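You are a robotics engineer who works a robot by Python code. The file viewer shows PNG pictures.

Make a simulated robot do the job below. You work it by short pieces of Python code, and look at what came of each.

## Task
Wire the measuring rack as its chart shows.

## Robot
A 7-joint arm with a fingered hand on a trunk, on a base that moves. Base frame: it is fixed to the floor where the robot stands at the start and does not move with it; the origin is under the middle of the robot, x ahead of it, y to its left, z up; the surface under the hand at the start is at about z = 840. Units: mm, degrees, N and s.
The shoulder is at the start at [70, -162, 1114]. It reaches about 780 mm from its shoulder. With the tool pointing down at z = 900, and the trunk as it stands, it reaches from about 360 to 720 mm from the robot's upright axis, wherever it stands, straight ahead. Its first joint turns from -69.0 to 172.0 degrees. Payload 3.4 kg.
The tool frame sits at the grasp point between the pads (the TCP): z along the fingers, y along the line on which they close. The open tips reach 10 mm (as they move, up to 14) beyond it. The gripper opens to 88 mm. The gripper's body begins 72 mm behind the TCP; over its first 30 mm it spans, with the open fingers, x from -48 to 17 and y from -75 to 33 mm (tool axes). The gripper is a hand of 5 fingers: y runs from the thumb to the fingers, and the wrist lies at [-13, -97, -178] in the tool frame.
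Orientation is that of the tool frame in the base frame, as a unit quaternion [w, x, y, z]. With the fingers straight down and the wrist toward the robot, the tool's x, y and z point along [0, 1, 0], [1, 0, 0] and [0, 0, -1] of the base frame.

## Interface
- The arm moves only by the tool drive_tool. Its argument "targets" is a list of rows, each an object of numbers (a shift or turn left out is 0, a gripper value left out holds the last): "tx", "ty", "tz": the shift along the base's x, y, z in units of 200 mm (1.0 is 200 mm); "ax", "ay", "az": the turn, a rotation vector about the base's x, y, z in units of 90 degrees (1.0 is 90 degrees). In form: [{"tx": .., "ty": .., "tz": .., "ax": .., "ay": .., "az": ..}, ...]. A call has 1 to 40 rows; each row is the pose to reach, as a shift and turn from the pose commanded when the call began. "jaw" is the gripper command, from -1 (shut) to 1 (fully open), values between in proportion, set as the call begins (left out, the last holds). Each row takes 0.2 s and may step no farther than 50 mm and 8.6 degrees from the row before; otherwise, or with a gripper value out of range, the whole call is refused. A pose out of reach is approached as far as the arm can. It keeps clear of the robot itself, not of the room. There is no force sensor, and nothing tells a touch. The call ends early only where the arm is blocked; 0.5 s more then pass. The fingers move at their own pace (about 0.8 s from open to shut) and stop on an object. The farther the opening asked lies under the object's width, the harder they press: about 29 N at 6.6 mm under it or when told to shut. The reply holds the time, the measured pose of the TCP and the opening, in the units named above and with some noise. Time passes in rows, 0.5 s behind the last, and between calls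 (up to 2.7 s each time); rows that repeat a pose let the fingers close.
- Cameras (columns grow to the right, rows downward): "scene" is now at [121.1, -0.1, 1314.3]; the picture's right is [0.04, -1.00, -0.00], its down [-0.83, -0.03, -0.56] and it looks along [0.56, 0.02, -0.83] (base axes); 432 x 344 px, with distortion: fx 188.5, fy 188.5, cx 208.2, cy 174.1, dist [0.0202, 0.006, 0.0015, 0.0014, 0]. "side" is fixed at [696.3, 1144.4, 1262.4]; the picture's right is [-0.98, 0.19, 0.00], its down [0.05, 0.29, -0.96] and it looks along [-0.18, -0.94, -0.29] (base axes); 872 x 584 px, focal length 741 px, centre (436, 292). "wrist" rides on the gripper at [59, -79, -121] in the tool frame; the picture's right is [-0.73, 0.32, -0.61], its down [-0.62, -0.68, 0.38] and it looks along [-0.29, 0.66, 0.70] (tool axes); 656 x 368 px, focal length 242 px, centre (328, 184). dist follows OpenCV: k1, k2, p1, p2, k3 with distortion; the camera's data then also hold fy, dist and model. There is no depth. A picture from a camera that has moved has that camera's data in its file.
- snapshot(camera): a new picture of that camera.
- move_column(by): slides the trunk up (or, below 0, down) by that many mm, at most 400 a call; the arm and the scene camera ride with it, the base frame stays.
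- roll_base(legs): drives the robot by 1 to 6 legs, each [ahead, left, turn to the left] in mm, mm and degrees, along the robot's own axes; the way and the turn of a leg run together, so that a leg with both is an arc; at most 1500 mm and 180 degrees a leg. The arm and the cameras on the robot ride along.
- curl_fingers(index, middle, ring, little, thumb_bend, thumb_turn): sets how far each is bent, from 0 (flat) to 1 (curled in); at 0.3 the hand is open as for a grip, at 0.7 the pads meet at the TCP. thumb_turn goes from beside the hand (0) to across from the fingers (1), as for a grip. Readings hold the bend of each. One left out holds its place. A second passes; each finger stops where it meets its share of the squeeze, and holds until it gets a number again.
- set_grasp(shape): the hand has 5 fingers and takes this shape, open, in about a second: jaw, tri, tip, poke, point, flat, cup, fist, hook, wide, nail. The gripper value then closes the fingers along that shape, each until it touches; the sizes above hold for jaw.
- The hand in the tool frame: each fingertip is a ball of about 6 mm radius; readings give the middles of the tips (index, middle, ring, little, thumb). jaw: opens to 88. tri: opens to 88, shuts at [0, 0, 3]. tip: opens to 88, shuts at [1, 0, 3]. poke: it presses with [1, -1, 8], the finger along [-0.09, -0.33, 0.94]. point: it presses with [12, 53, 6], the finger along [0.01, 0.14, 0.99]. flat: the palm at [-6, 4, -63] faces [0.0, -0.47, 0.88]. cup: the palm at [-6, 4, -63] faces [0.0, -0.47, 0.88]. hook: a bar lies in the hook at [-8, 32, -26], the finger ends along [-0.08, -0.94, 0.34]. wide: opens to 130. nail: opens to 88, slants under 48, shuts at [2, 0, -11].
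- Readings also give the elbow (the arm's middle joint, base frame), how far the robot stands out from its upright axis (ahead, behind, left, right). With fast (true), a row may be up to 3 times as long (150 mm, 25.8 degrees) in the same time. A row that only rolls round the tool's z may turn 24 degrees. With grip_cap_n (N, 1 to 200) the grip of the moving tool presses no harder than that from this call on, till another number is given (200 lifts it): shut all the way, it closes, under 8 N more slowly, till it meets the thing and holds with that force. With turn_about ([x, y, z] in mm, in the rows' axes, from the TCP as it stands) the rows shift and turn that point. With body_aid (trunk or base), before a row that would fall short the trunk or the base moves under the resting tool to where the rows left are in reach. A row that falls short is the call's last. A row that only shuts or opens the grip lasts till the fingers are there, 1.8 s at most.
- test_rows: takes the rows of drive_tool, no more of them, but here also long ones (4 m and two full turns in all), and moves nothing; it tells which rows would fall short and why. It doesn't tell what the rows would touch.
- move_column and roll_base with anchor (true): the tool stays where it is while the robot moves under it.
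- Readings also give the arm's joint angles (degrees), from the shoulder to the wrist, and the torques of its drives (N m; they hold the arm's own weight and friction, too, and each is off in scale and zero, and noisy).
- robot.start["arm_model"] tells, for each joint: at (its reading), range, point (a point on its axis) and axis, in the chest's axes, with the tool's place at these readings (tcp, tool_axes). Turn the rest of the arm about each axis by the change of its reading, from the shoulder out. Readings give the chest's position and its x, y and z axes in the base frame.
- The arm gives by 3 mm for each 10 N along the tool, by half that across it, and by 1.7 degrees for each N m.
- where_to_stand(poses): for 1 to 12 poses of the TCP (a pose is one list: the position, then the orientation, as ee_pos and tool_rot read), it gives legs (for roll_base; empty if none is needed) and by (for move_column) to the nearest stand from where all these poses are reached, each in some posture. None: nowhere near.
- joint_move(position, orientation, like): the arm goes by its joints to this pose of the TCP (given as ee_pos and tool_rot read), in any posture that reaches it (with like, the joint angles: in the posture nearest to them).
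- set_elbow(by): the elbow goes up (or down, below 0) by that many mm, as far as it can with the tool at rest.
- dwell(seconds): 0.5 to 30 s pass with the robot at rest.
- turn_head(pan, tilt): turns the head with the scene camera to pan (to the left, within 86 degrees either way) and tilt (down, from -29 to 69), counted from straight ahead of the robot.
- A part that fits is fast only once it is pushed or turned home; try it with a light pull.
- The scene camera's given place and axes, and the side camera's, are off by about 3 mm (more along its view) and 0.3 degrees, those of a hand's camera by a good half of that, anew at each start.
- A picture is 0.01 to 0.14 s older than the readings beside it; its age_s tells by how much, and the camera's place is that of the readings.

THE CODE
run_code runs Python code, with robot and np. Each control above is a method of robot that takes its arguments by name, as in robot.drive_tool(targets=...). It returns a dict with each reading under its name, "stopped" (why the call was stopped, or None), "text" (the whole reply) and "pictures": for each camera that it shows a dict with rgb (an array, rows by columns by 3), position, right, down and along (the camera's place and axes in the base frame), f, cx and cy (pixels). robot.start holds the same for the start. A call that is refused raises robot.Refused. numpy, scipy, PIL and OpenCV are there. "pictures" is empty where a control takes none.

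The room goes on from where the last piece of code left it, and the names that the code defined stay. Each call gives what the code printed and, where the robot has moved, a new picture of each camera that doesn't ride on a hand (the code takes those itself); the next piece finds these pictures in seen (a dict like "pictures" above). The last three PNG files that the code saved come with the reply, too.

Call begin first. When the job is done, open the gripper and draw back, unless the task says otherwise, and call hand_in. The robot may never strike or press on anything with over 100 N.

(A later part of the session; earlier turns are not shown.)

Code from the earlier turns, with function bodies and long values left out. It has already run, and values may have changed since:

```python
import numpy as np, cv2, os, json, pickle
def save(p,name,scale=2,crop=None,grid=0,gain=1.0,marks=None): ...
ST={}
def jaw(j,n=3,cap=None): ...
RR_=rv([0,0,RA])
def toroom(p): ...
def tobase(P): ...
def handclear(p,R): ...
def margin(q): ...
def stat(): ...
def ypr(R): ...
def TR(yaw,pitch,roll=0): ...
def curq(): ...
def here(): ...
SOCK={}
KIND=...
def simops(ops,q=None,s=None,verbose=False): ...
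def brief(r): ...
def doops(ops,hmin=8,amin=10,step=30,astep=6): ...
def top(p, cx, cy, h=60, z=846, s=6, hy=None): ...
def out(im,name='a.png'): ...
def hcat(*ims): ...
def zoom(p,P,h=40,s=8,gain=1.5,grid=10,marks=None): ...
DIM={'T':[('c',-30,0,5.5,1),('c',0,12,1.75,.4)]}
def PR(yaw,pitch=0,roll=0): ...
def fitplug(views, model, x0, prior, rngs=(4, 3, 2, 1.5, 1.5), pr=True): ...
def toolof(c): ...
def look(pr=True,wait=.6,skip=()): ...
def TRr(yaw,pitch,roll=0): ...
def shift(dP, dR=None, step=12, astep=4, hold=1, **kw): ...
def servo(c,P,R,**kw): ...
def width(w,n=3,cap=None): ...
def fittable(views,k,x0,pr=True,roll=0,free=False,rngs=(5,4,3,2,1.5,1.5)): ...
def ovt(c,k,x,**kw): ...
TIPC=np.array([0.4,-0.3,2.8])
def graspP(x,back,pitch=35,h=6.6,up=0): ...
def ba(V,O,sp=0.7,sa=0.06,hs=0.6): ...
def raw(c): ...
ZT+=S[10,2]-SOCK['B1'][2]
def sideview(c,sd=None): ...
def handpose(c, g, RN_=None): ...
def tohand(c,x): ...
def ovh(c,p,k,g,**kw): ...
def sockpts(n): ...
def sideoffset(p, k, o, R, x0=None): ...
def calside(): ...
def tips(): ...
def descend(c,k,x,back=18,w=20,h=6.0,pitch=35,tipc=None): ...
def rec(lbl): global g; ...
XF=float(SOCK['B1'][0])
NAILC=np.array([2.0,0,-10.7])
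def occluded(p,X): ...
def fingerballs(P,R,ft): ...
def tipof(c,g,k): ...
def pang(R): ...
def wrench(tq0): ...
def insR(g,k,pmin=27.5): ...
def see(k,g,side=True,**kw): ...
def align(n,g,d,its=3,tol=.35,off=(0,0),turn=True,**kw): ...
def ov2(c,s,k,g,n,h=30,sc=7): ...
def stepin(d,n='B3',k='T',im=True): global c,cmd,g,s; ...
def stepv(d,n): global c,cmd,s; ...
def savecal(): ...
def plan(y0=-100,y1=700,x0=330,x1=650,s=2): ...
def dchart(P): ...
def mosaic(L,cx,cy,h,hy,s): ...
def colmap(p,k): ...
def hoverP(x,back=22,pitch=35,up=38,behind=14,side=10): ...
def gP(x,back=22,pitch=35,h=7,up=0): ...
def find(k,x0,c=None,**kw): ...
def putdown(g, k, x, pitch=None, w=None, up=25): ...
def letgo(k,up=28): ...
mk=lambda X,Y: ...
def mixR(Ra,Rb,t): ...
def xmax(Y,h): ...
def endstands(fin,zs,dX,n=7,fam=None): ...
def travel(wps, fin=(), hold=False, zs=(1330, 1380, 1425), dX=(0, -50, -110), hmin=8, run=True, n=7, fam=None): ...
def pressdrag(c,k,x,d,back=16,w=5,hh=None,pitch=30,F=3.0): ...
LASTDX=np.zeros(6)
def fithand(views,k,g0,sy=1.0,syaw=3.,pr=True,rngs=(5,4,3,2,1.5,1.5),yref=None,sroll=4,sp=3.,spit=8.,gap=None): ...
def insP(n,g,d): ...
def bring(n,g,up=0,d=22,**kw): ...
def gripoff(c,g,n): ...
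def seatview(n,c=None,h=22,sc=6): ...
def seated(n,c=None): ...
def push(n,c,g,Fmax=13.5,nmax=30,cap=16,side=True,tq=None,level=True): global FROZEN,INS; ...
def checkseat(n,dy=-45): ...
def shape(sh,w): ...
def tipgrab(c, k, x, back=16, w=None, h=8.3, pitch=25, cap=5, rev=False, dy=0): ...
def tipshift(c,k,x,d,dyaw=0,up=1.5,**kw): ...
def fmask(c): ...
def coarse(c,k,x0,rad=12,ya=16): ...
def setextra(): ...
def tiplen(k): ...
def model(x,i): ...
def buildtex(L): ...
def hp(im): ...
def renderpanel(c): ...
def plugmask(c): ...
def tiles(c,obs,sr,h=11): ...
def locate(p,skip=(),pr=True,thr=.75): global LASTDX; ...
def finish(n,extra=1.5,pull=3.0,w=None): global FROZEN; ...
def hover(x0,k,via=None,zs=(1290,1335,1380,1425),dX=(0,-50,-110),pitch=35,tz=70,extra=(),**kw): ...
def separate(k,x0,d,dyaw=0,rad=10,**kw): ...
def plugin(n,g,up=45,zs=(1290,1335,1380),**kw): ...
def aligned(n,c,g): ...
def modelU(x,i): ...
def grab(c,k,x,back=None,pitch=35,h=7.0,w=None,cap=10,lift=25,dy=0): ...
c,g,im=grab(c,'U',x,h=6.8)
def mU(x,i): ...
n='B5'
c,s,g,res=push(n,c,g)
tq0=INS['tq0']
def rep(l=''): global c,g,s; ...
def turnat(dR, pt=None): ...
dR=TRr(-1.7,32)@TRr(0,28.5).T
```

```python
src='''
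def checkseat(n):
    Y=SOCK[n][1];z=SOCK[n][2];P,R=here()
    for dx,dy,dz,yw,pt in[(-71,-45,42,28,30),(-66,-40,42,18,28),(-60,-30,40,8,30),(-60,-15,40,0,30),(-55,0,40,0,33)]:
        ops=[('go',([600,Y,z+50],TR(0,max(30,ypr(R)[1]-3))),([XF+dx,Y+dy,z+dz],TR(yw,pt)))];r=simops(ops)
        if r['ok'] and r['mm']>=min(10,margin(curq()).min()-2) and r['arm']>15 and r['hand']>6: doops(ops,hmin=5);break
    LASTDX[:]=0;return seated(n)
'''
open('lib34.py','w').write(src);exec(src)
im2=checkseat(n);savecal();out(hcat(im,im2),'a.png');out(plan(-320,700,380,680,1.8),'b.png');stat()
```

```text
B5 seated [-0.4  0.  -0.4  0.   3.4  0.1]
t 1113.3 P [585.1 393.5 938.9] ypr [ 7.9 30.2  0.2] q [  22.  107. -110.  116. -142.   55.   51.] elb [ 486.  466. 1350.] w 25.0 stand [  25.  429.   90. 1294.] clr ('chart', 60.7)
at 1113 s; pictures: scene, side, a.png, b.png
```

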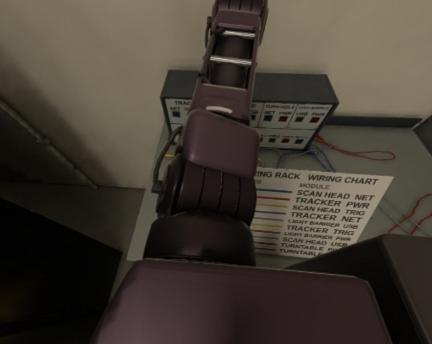

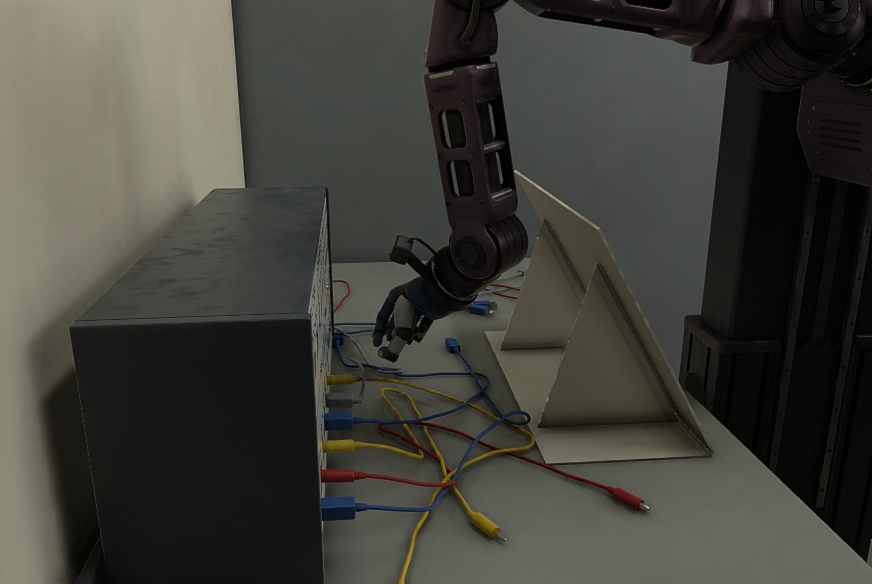

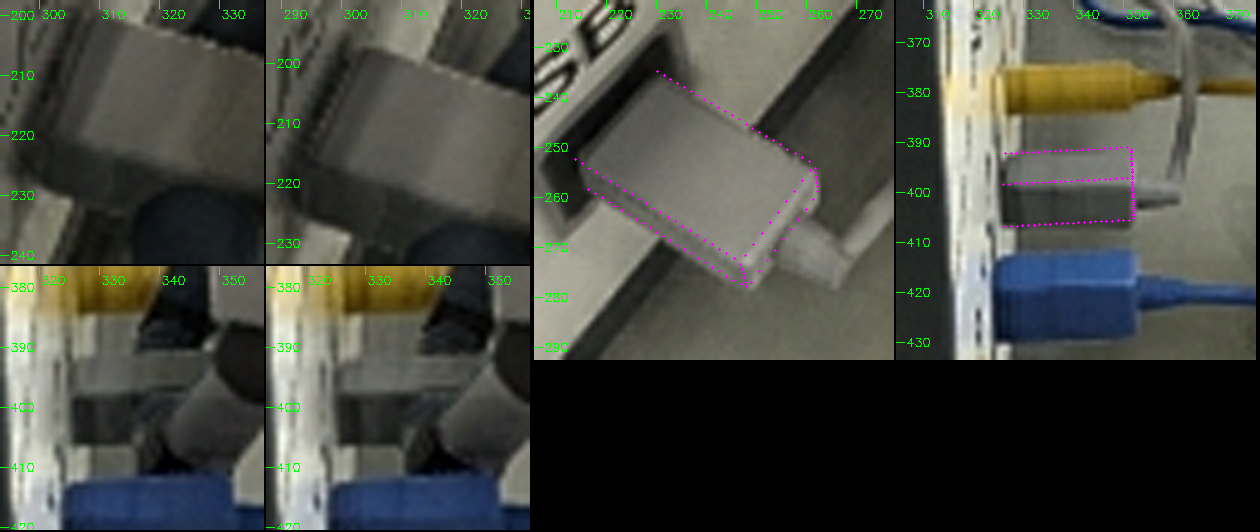

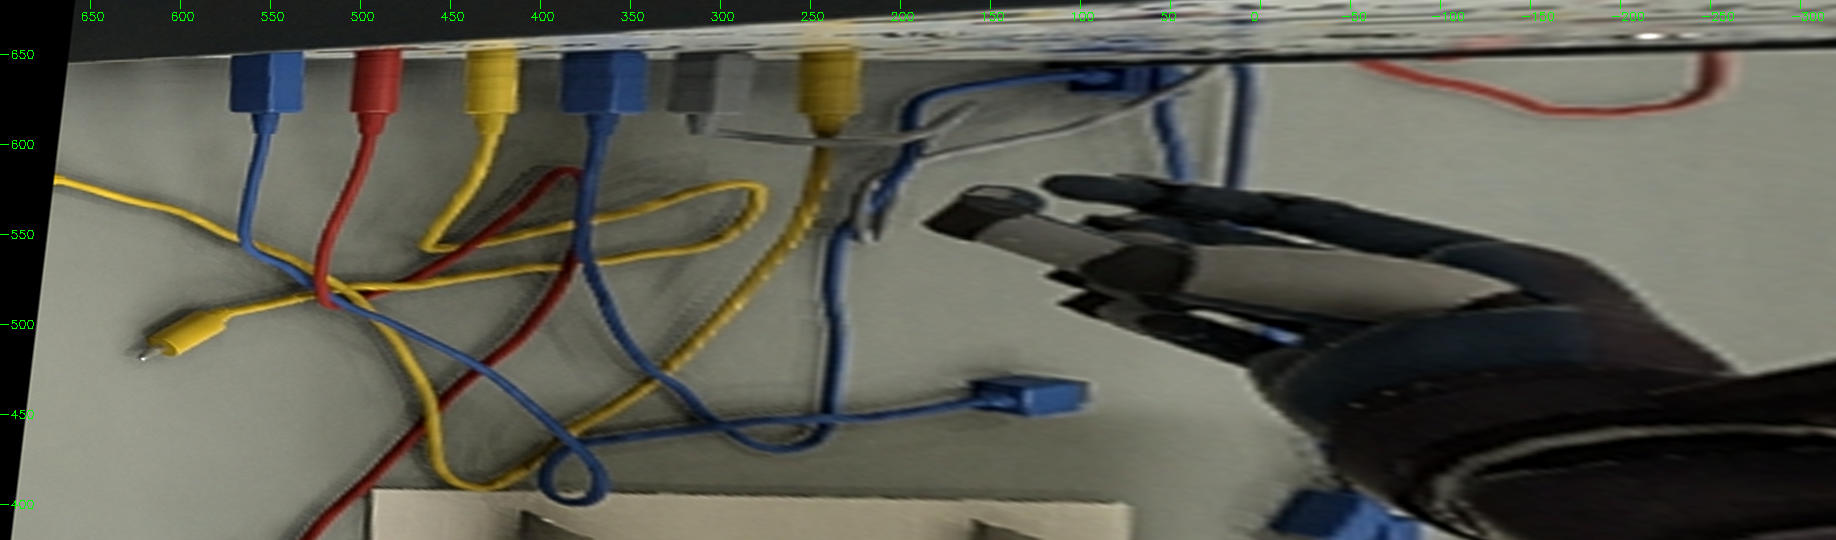

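```python
c=look(pr=False);ims=[seated(m,c) for m in('B4','B6','B5')]
s=sideview(c);out(hcat(zoom(s,SOCK['B5']-[15,0,0],34,14,gain=2),zoom(c,SOCK['B5']-[15,0,0],34,14,gain=2)),'a.png')
```

```text
B4 seated [-0.3  0.2  0.2 -1.  -0.   0. ]
B6 seated [ 0.3 -0.   0.2  0.   0.1  0. ]
B5 seated [-0.2  0.  -0.4 -0.   3.3  0.1]
at 1114 s; pictures: scene, side, a.png
```

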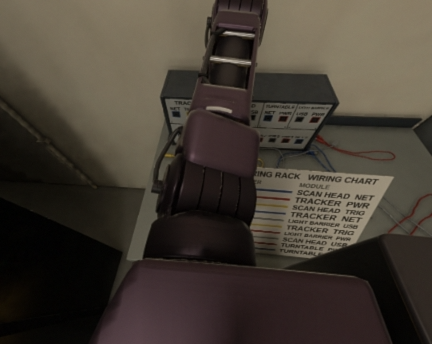

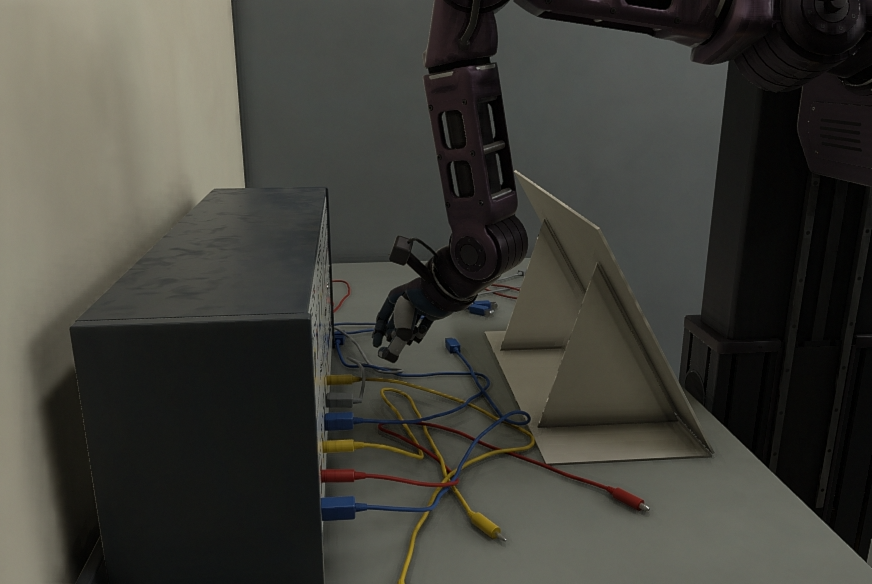

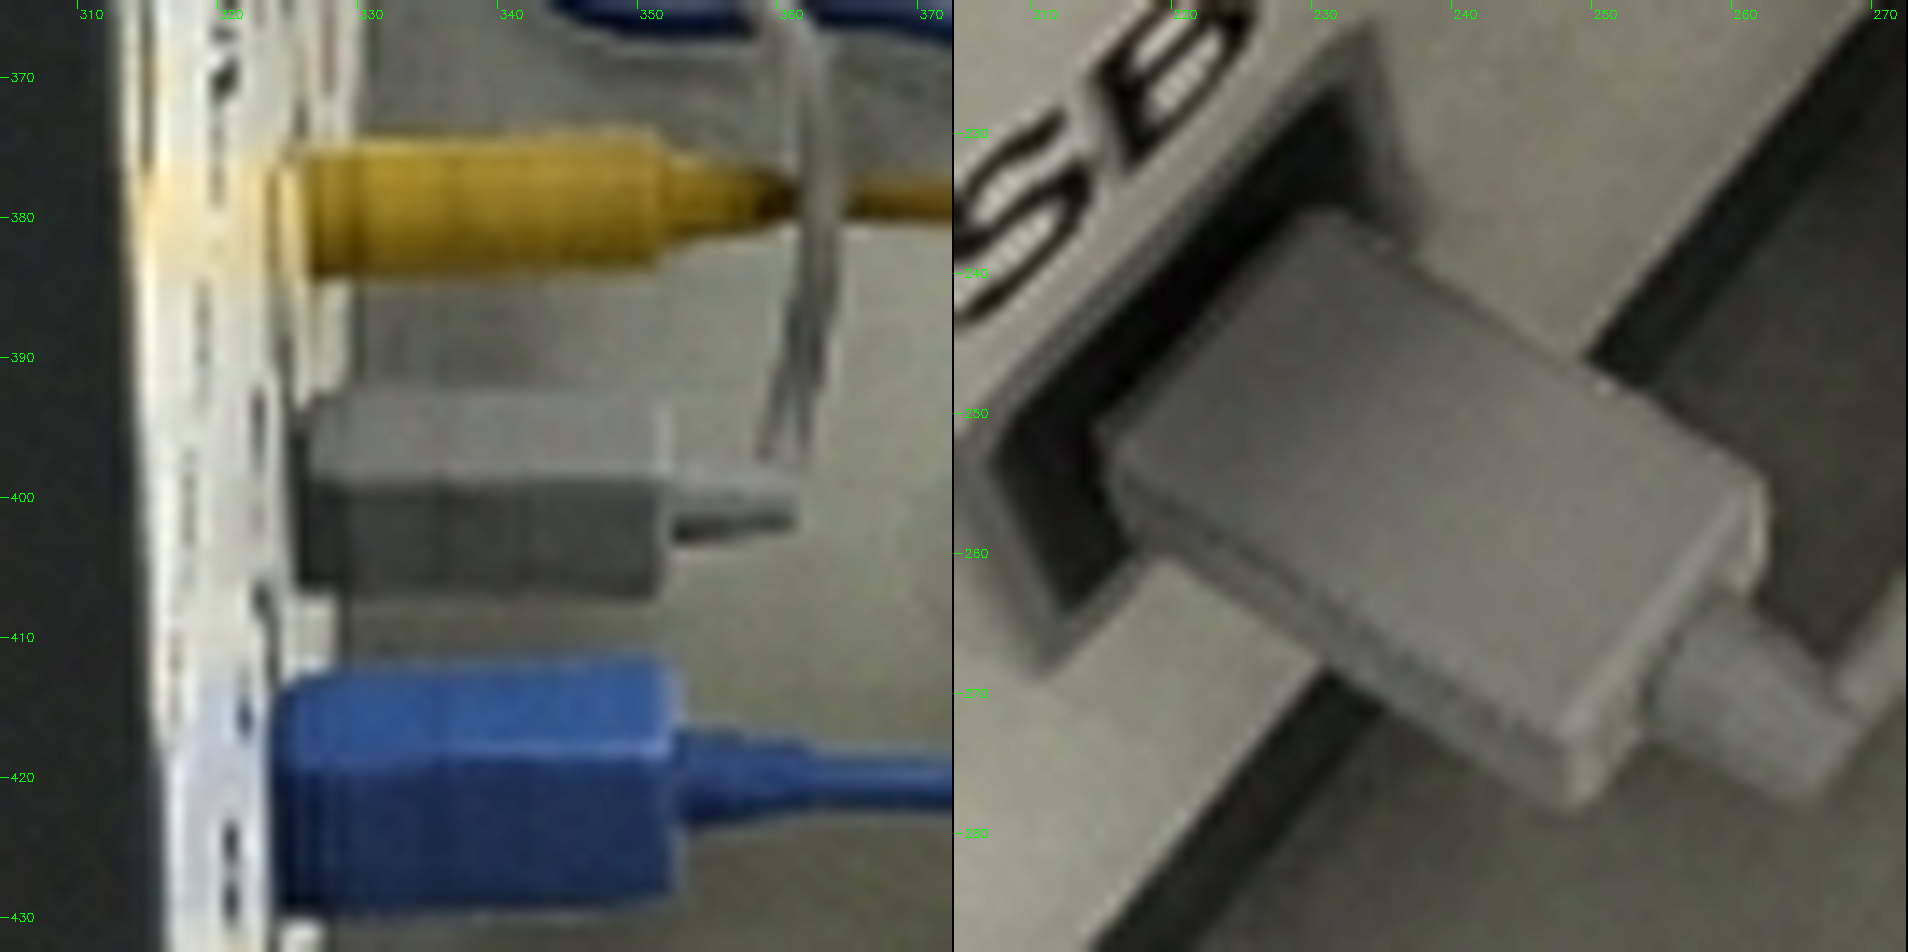

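```python
src='''
def seatfit(n,vs):
    k=KIND[n];model=lambda x,i:(DIM[k][:1],SOCK[n]+x[:3],PR(x[3],x[4],x[5]),dict(vs[i]))
    return fitplug(vs,model,np.zeros(6),lambda x:x/np.array([3,.3,.4,2,6,2]),pr=False,rngs=(3,2,1.5,1.5))
'''
open('lib35.py','w').write(src);exec(src)
for m in('B1','B2','B3','B4','B5','B6'): print(m,seatfit(m,[c,s]).round(1),seatfit(m,[s]).round(1))
```

```text
B1 [ 0.2 -0.1  0.2 -0.3  1.   1.3] [ 0.2 -0.1  0.2 -0.3  1.   1.3]
B2 [ 0.4 -0.   0.1 -1.1  2.7  0. ] [ 0.4 -0.   0.1 -1.1  2.7  0. ]
B3 [ 0.5 -0.1  0.5  0.1  0.5  0. ] [ 0.5 -0.1  0.5  0.1  0.5  0. ]
B4 [-0.2  0.3  0.3 -0.7  0.2  0.4] [ 0.1 -0.   0.1  1.   1.   0.5]
B5 [-0.2  0.  -0.5 -0.1  3.4  0.9] [ 0.3  0.  -0.2 -0.7  2.8 -1.2]
B6 [ 0.3  0.1  0.6  0.8  1.8 -0. ] [ 0.3 -0.1  0.4 -0.   0.9 -0. ]
at 1114 s; pictures: none, as the robot has not moved
```

```python
travel([([560,150,985],TR(10,20))],zs=(1290,1335,1380));c1=look(pr=False)
travel([([590,-20,985],TR(20,5))],zs=(1290,1335,1380));c2=look(pr=False)
out(save(c1,None,2,gain=1.8),'a.png');out(save(c2,None,2,gain=1.8),'b.png');stat()
```

```text
travel A [ -25.  260.   90. 1294.] mm 25 25 arm 55 55 hand 55 ex 0 q [  17.  116. -118.  109. -139.   31.   34.]
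travel A [ -85.  -15.   90. 1294.] mm 30 30 arm 64 64 hand 30 ex 110 q [ -4. 110. -86.  80. -72.  34. -44.]
t 1125.9 P [591.1 -22.1 983.6] ypr [19.7  4.9  0.1] q [  1. 110. -90.  80. -74.  35. -44.] elb [ 371.   60. 1373.] w 25.0 stand [ -85.   -6.   89. 1293.] clr ('rack', 93.9)
at 1126 s; pictures: scene, side, a.png, b.png
```

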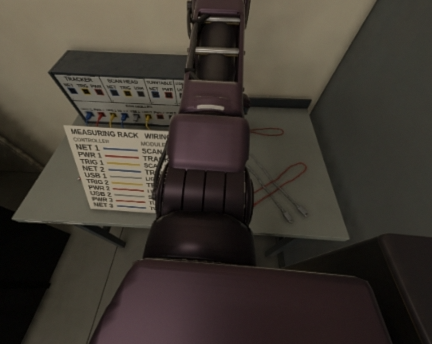

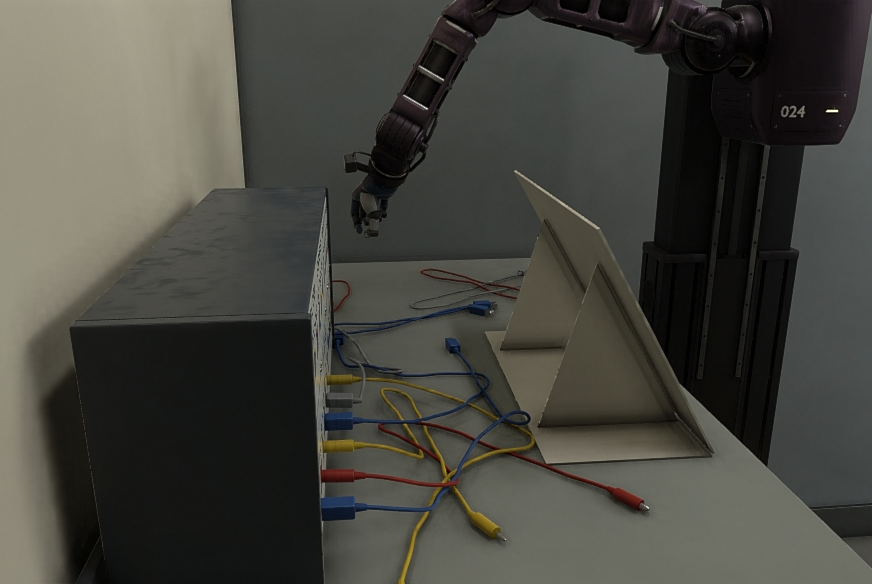

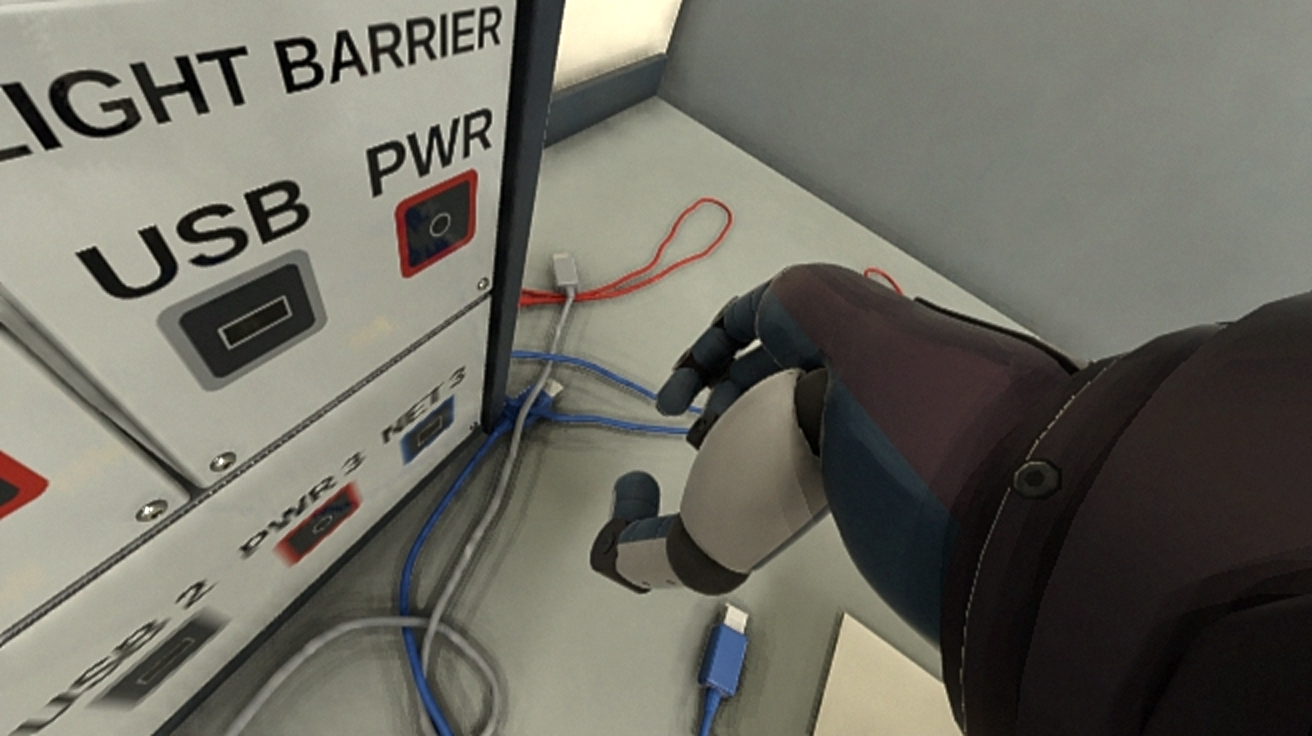

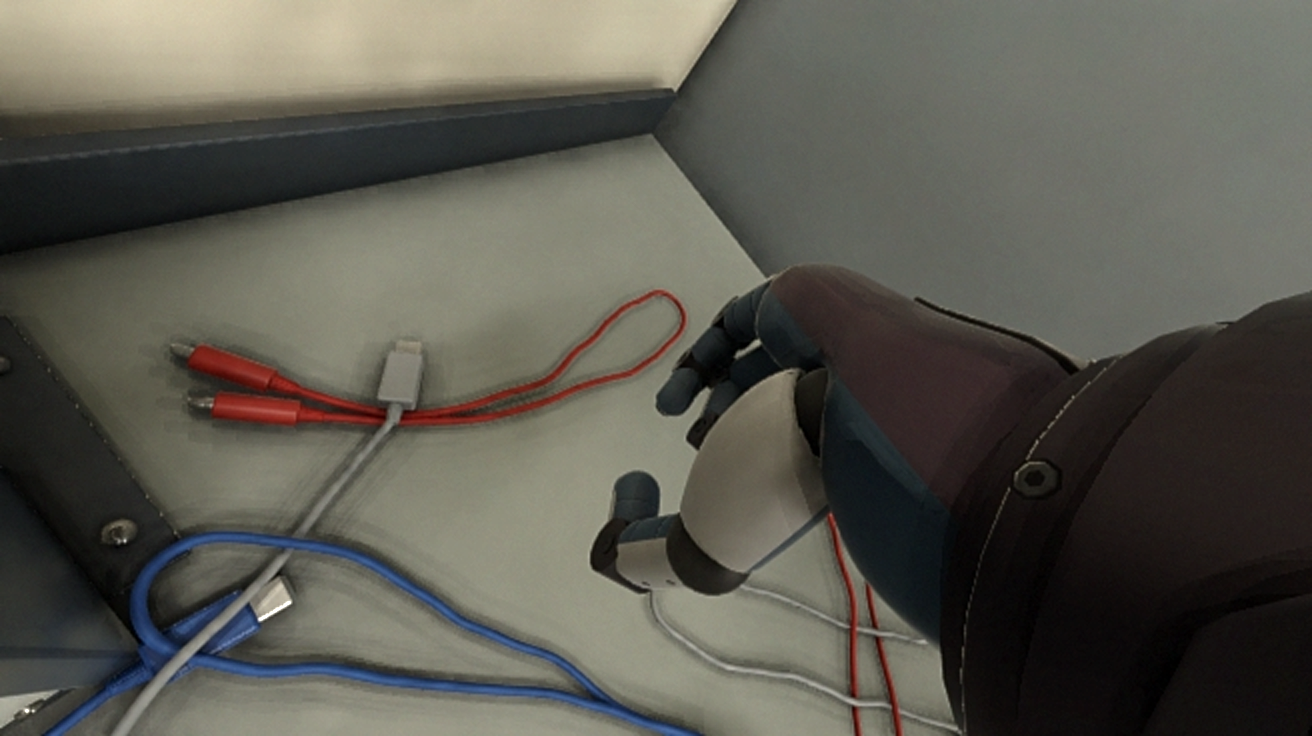

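```python
doops([('go',([600,-40,930],TR(25,5)))]);c3_=look(pr=False)
out(top(c2,660,-10,h=130,hy=130,s=4,z=844),'a.png');out(top(c3_,660,-10,h=130,hy=130,s=4,z=844),'b.png');stat()
```

```text
t 1127.4 P [599.4 -41.7 929.7] ypr [25.1  5.5  0.3] q [ -1. 101. -95.  73. -78.  26. -42.] elb [ 382.   58. 1322.] w 25.0 stand [ -85.   -6.   89. 1293.] clr ('rack', 86.3)
at 1127 s; pictures: scene, side, a.png, b.png
```

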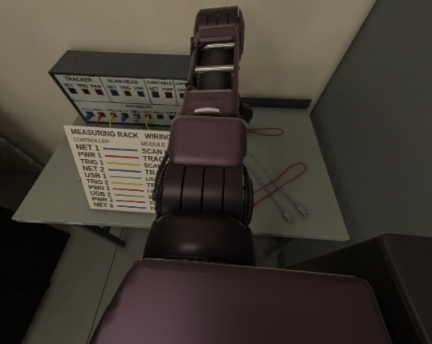

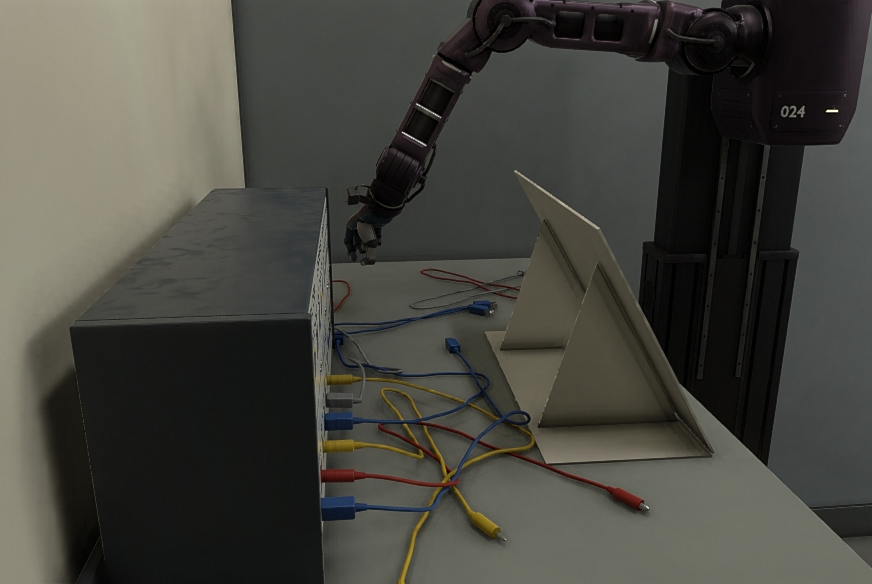

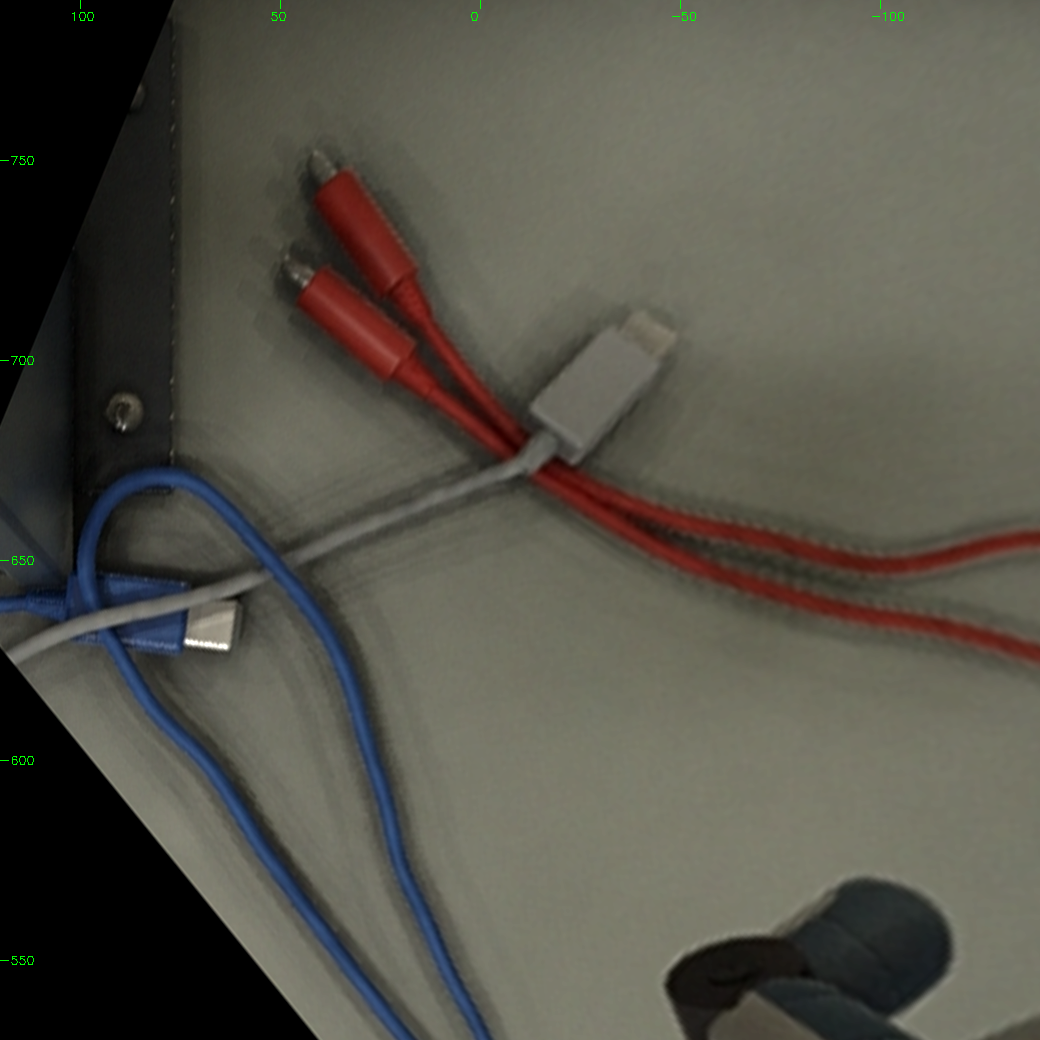

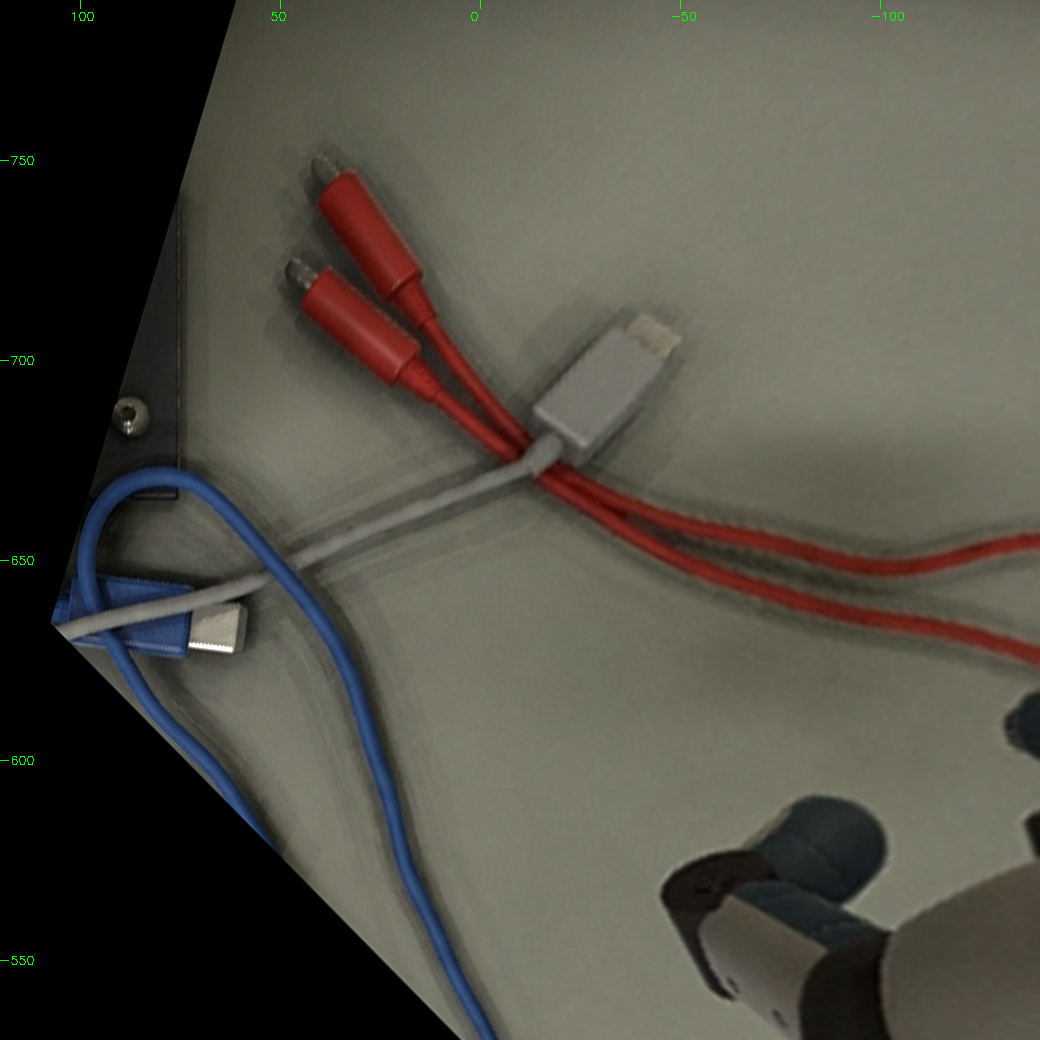

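```python
src='''
def cordP(X,Y,yaw,pitch=25,h=7.5):
    R=TRr(yaw,pitch);return np.array([X,Y,ZT+h])-R@TIPC,RR_@R
def cordgrab(X,Y,yaw,pitch=25,h=7.5,w=24,cap=6):
    P,R=cordP(X,Y,yaw,pitch,h);doops([('go',(P+[0,0,38],R))],hmin=5);shape('tip',w);c=look(pr=False);tq=np.array(ST['joint torques']);Rr=RR_.T@R
    servo(c,P+[0,0,4],Rr,step=7);c=look(pr=False,wait=.5);e=P+[0,0,4]-c['P']
    if e[2]>-2.5: servo(c,P,Rr)
    c0=look(pr=False,wait=.5);print('cord down',(P-c0['P']).round(1),'F',wrench(tq).round(1));jaw(-1,7,cap=cap);print(tips());return c0
'''
open('lib36.py','w').write(src);exec(src)
path=[cordP(615,32,22,28),cordP(630,30,22,28,40),cordP(700,-10,22,25,45),cordP(750,-70,15,20,45),cordP(740,-140,10,20,45),cordP(620,-200,10,20,45)]
for X,Y,z in[(-85,-6,1293),(-20,-50,1260),(25,-50,1260),(0,-60,1230)]:
    r=simops([('anchor',X,Y),('acol',z),('go',(path[0][0]+[0,0,38],path[0][1]))]);r2=simops([('go',*path)],q=r['q'],s=r['s']);print(brief(r),brief(r2))
```

```text
{'ok': True, 'mm': 38, 'arm': 36, 'hand': 32, 'leg': 231, 'q': array([  -2.,   92.,  -82.,   75., -126.,   37.,   17.]), 'me': 38, 's': array([ -85.,   -6.,   89., 1293.])} {'ok': False, 'mm': 21, 'arm': 18, 'hand': -7, 'leg': 999, 'q': array([-19.,  74., -63.,  23., -65.,  34., -59.]), 'me': 21, 's': array([ -85.,   -6.,   89., 1293.])}
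{'ok': True, 'mm': 29, 'arm': 61, 'hand': 32, 'leg': 155, 'q': array([  -3.,  101.,  -74.,   98., -131.,   52.,   26.]), 'me': 29, 's': array([ -20.,  -50.,   89., 1260.])} {'ok': True, 'mm': 11, 'arm': 32, 'hand': -7, 'leg': 999, 'q': array([ -17.,   96., -102.,   84., -153.,   12.,   63.]), 'me': 11, 's': array([ -20.,  -50.,   89., 1260.])}
{'ok': True, 'mm': 22, 'arm': 76, 'hand': 32, 'leg': 127, 'q': array([  -0.,  101.,  -76.,  108., -136.,   59.,   34.]), 'me': 22, 's': array([  25.,  -50.,   89., 1260.])} {'ok': True, 'mm': 2, 'arm': 32, 'hand': -7, 'leg': 999, 'q': array([  -4.,   98., -113.,   96., -162.,   22.,   69.]), 'me': 2, 's': array([  25.,  -50.,   89., 1260.])}
{'ok': True, 'mm': 26, 'arm': 66, 'hand': 32, 'leg': 135, 'q': array([  -2.,  106.,  -72.,  106., -130.,   55.,   27.]), 'me': 26, 's': array([   0.,  -60.,   89., 1230.])} {'ok': True, 'mm': 14, 'arm': 32, 'hand': -7, 'leg': 999, 'q': array([  -1.,  104., -113.,   95., -150.,   18.,   55.]), 'me': 14, 's': array([   0.,  -60.,   89., 1230.])}
at 1127 s; pictures: none, as the robot has not moved
```

```python
doops([('anchor',0,-60),('acol',1230)]);c0=cordgrab(615,32,22,28);shift([8,0,22],step=6);c=look(pr=False);stat()
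out(hcat(zoom(c0,[615,32,848],70,5,gain=2),zoom(c,[615,32,858],70,5,gain=2)))
```

```text
cord down [ 1.2  0.6 -7. ] F [-0.5  0.   0.7]
(0.1, [1.2, 5.8, 4.3], [0.0, -5.8, 4.0])
t 1144.6 P [620.6  30.4 875.6] ypr [22.  28.  -0.1] q [   3.  104.  -76.  103. -131.   56.   25.] elb [ 463.   11. 1279.] w 0.1 stand [  -1.  -60.   89. 1232.] clr ('chart', 68.5)
at 1145 s; pictures: scene, side, a.png
```

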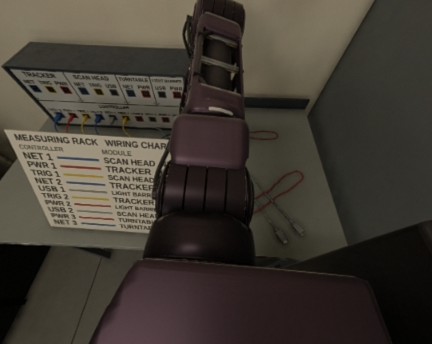

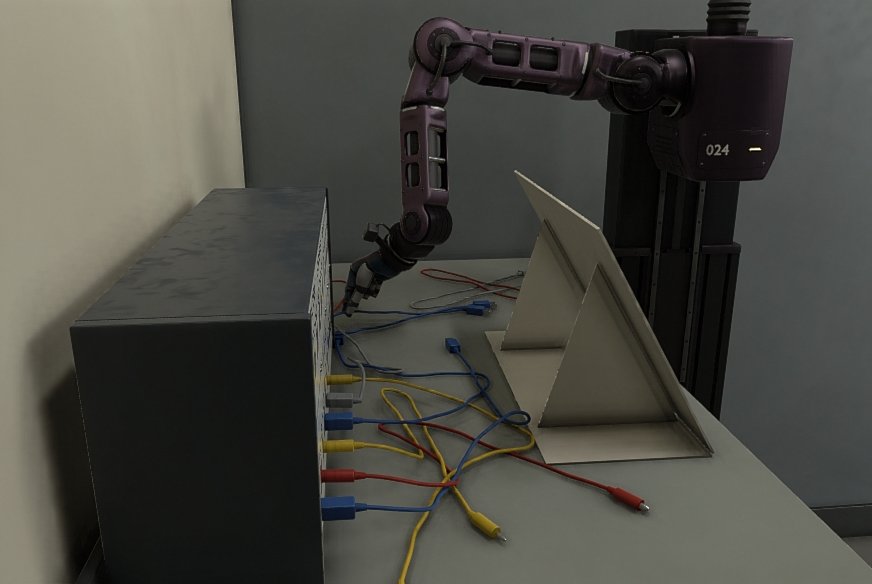

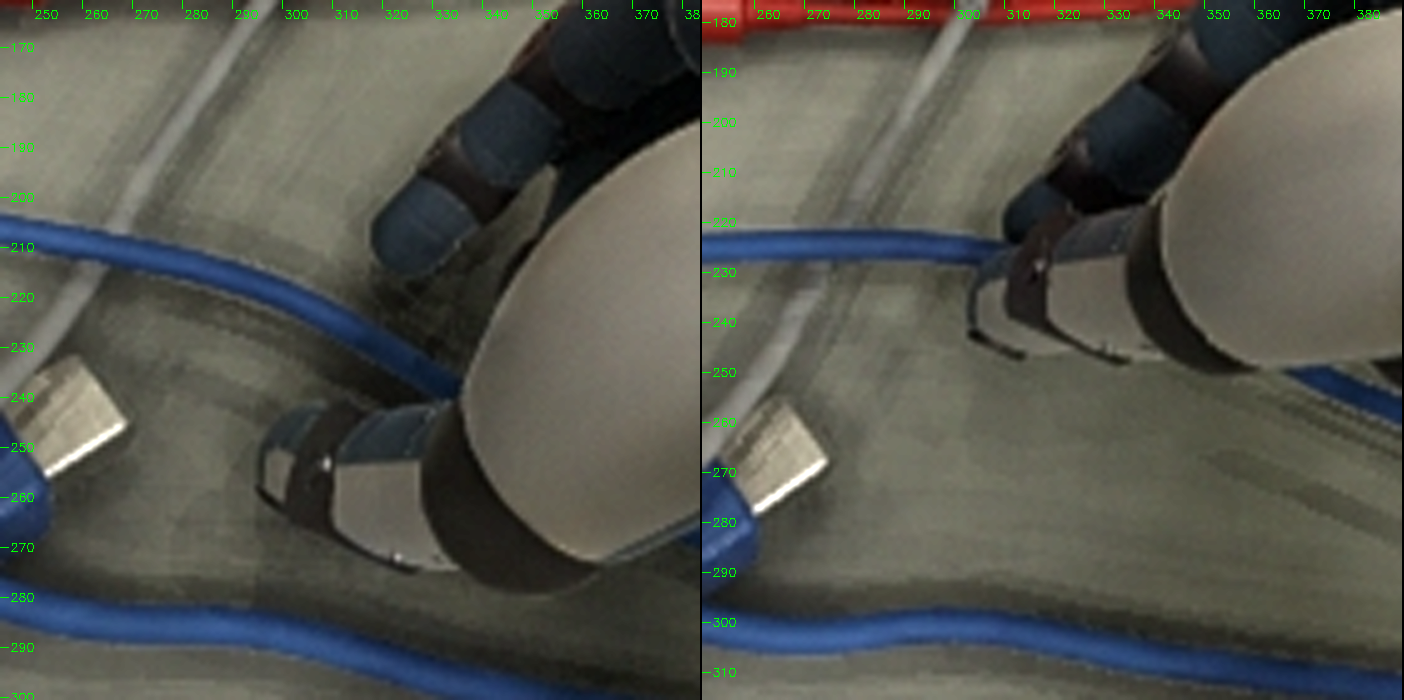

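```python
print(c['n'],c0['n'],(c['P']-here()[0]).round(1))
doops([('go',*path[2:4])],hmin=5,step=15,astep=4);c=look(pr=False);out(save(c,None,2,gain=1.8),'a.png');stat()
```

```text
31 23 [ 0.  -0.4  0.3]
Traceback (most recent call last):
  File "code146", line 2, in <module>
    doops([('go',*path[2:4])],hmin=5,step=15,astep=4);c=look(pr=False);out(save(c,None,2,gain=1.8),'a.png');stat()
    ~~~~~^^^^^^^^^^^^^^^^^^^^^^^^^^^^^^^^^^^^^^^^^^^^
Abort: op 0 {'ok': True, 'mm': 31, 'arm': 32, 'hand': -6, 'leg': 999, 'q': array([ -1.,  96., -89.,  58., -76.,  32., -34.]), 'me': 49, 's': array([  -1.,  -60.,   89., 1232.])}
at 1145 s; pictures: none, as the robot has not moved
```

```python
pth=[cordP(635,-10,25,28,40),cordP(690,-45,22,25,45),cordP(750,-80,15,20,45)]
for P,R in pth: print(handclear(tobase(P),R))
r=simops([('go',*pth)]);print(brief(r))
if r['hand']>8:
    doops([('go',*pth)],hmin=5,step=15,astep=4);c=look(pr=False);out(save(c,None,2,gain=1.8),'a.png');stat()
```

```text
{'chart': 163.9, 'rack': 41.3, 'table': 47.1, 'back': 167.8, 'right': 370.5}
{'chart': 220.0, 'rack': 40.4, 'table': 54.5, 'back': 114.8, 'right': 338.7}
{'chart': 287.6, 'rack': 68.6, 'table': 58.4, 'back': 59.3, 'right': 310.5}
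{'ok': True, 'mm': 25, 'arm': 55, 'hand': 30, 'leg': 999, 'q': array([ -5.,  96., -88.,  58., -72.,  29., -35.]), 'me': 51, 's': array([  -1.,  -60.,   89., 1232.])}
t 1149.0 P [748.1 -80.  887.4] ypr [15.3 20.1  0.1] q [ -3.  97. -90.  60. -75.  29. -33.] elb [ 468.    4. 1240.] w 0.1 stand [  -0.  -60.   89. 1232.] clr ('rack', 57.7)
at 1149 s; pictures: scene, side, a.png
```

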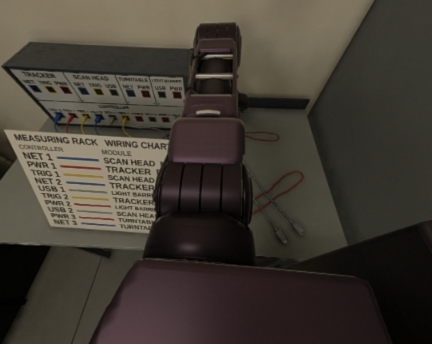

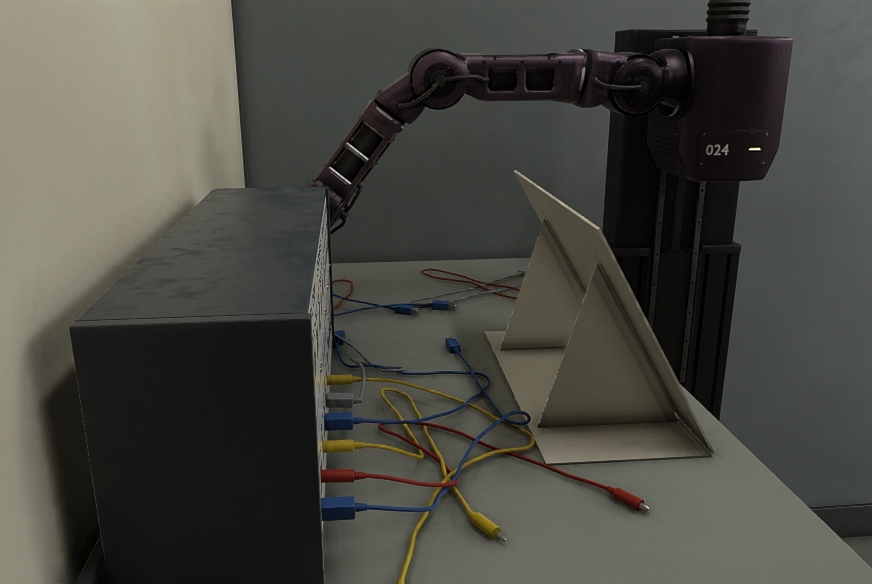

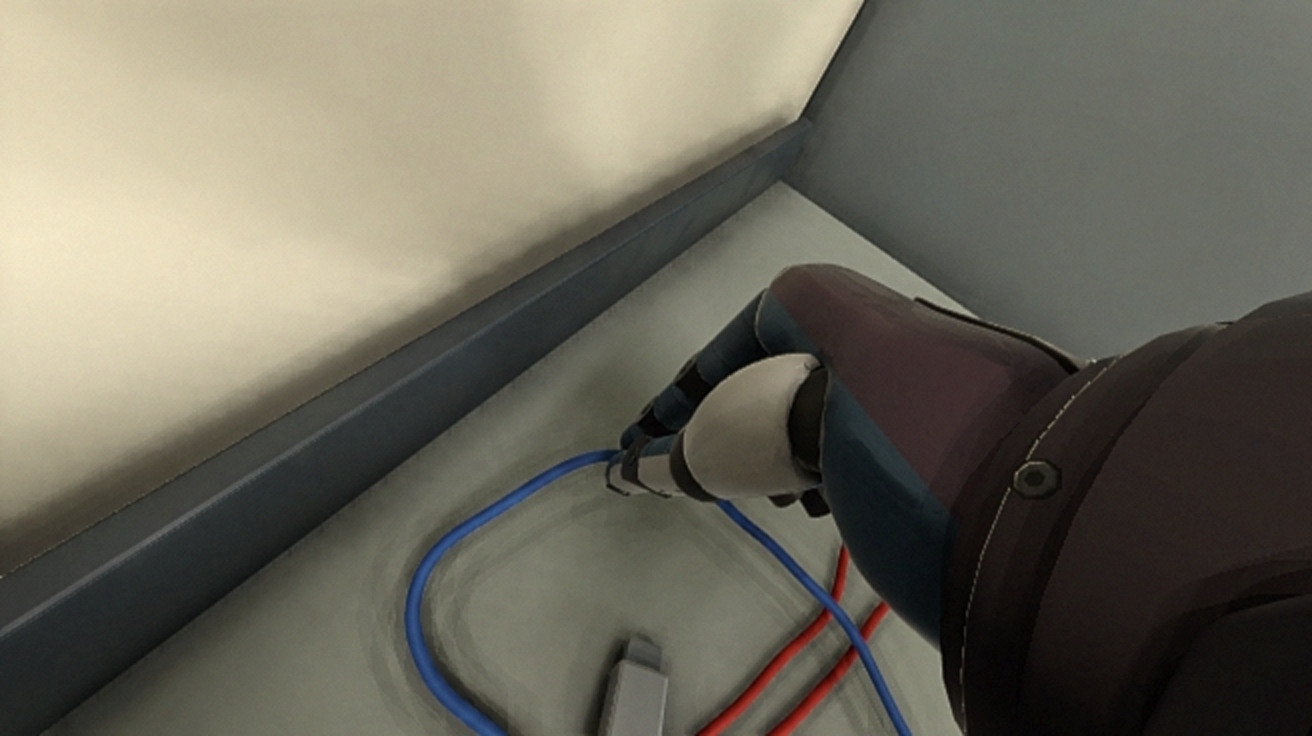

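```python
pth=[cordP(750,-150,12,20,40),cordP(720,-230,10,20,40)]
r=simops([('go',*pth)]);print(brief(r))
doops([('go',*pth)],hmin=5,step=15,astep=4);c=look(pr=False);out(save(c,None,2,gain=1.8),'a.png');out(plan(-400,300,380,680,2),'b.png');stat()
```

```text
{'ok': True, 'mm': 28, 'arm': 73, 'hand': 53, 'leg': 999, 'q': array([ -11.,   88., -119.,   56.,   20.,   11., -104.]), 'me': 28, 's': array([  -0.,  -60.,   89., 1232.])}
t 1152.3 P [ 719.3 -230.5  881.7] ypr [ 9.8 19.9 -0.1] q [ -14.   89. -116.   57.   20.   11. -104.] elb [ 467.  -15. 1203.] w 0.1 stand [  -0.  -61.   89. 1231.] clr ('chart', 70.7)
at 1152 s; pictures: scene, side, a.png, b.png
```

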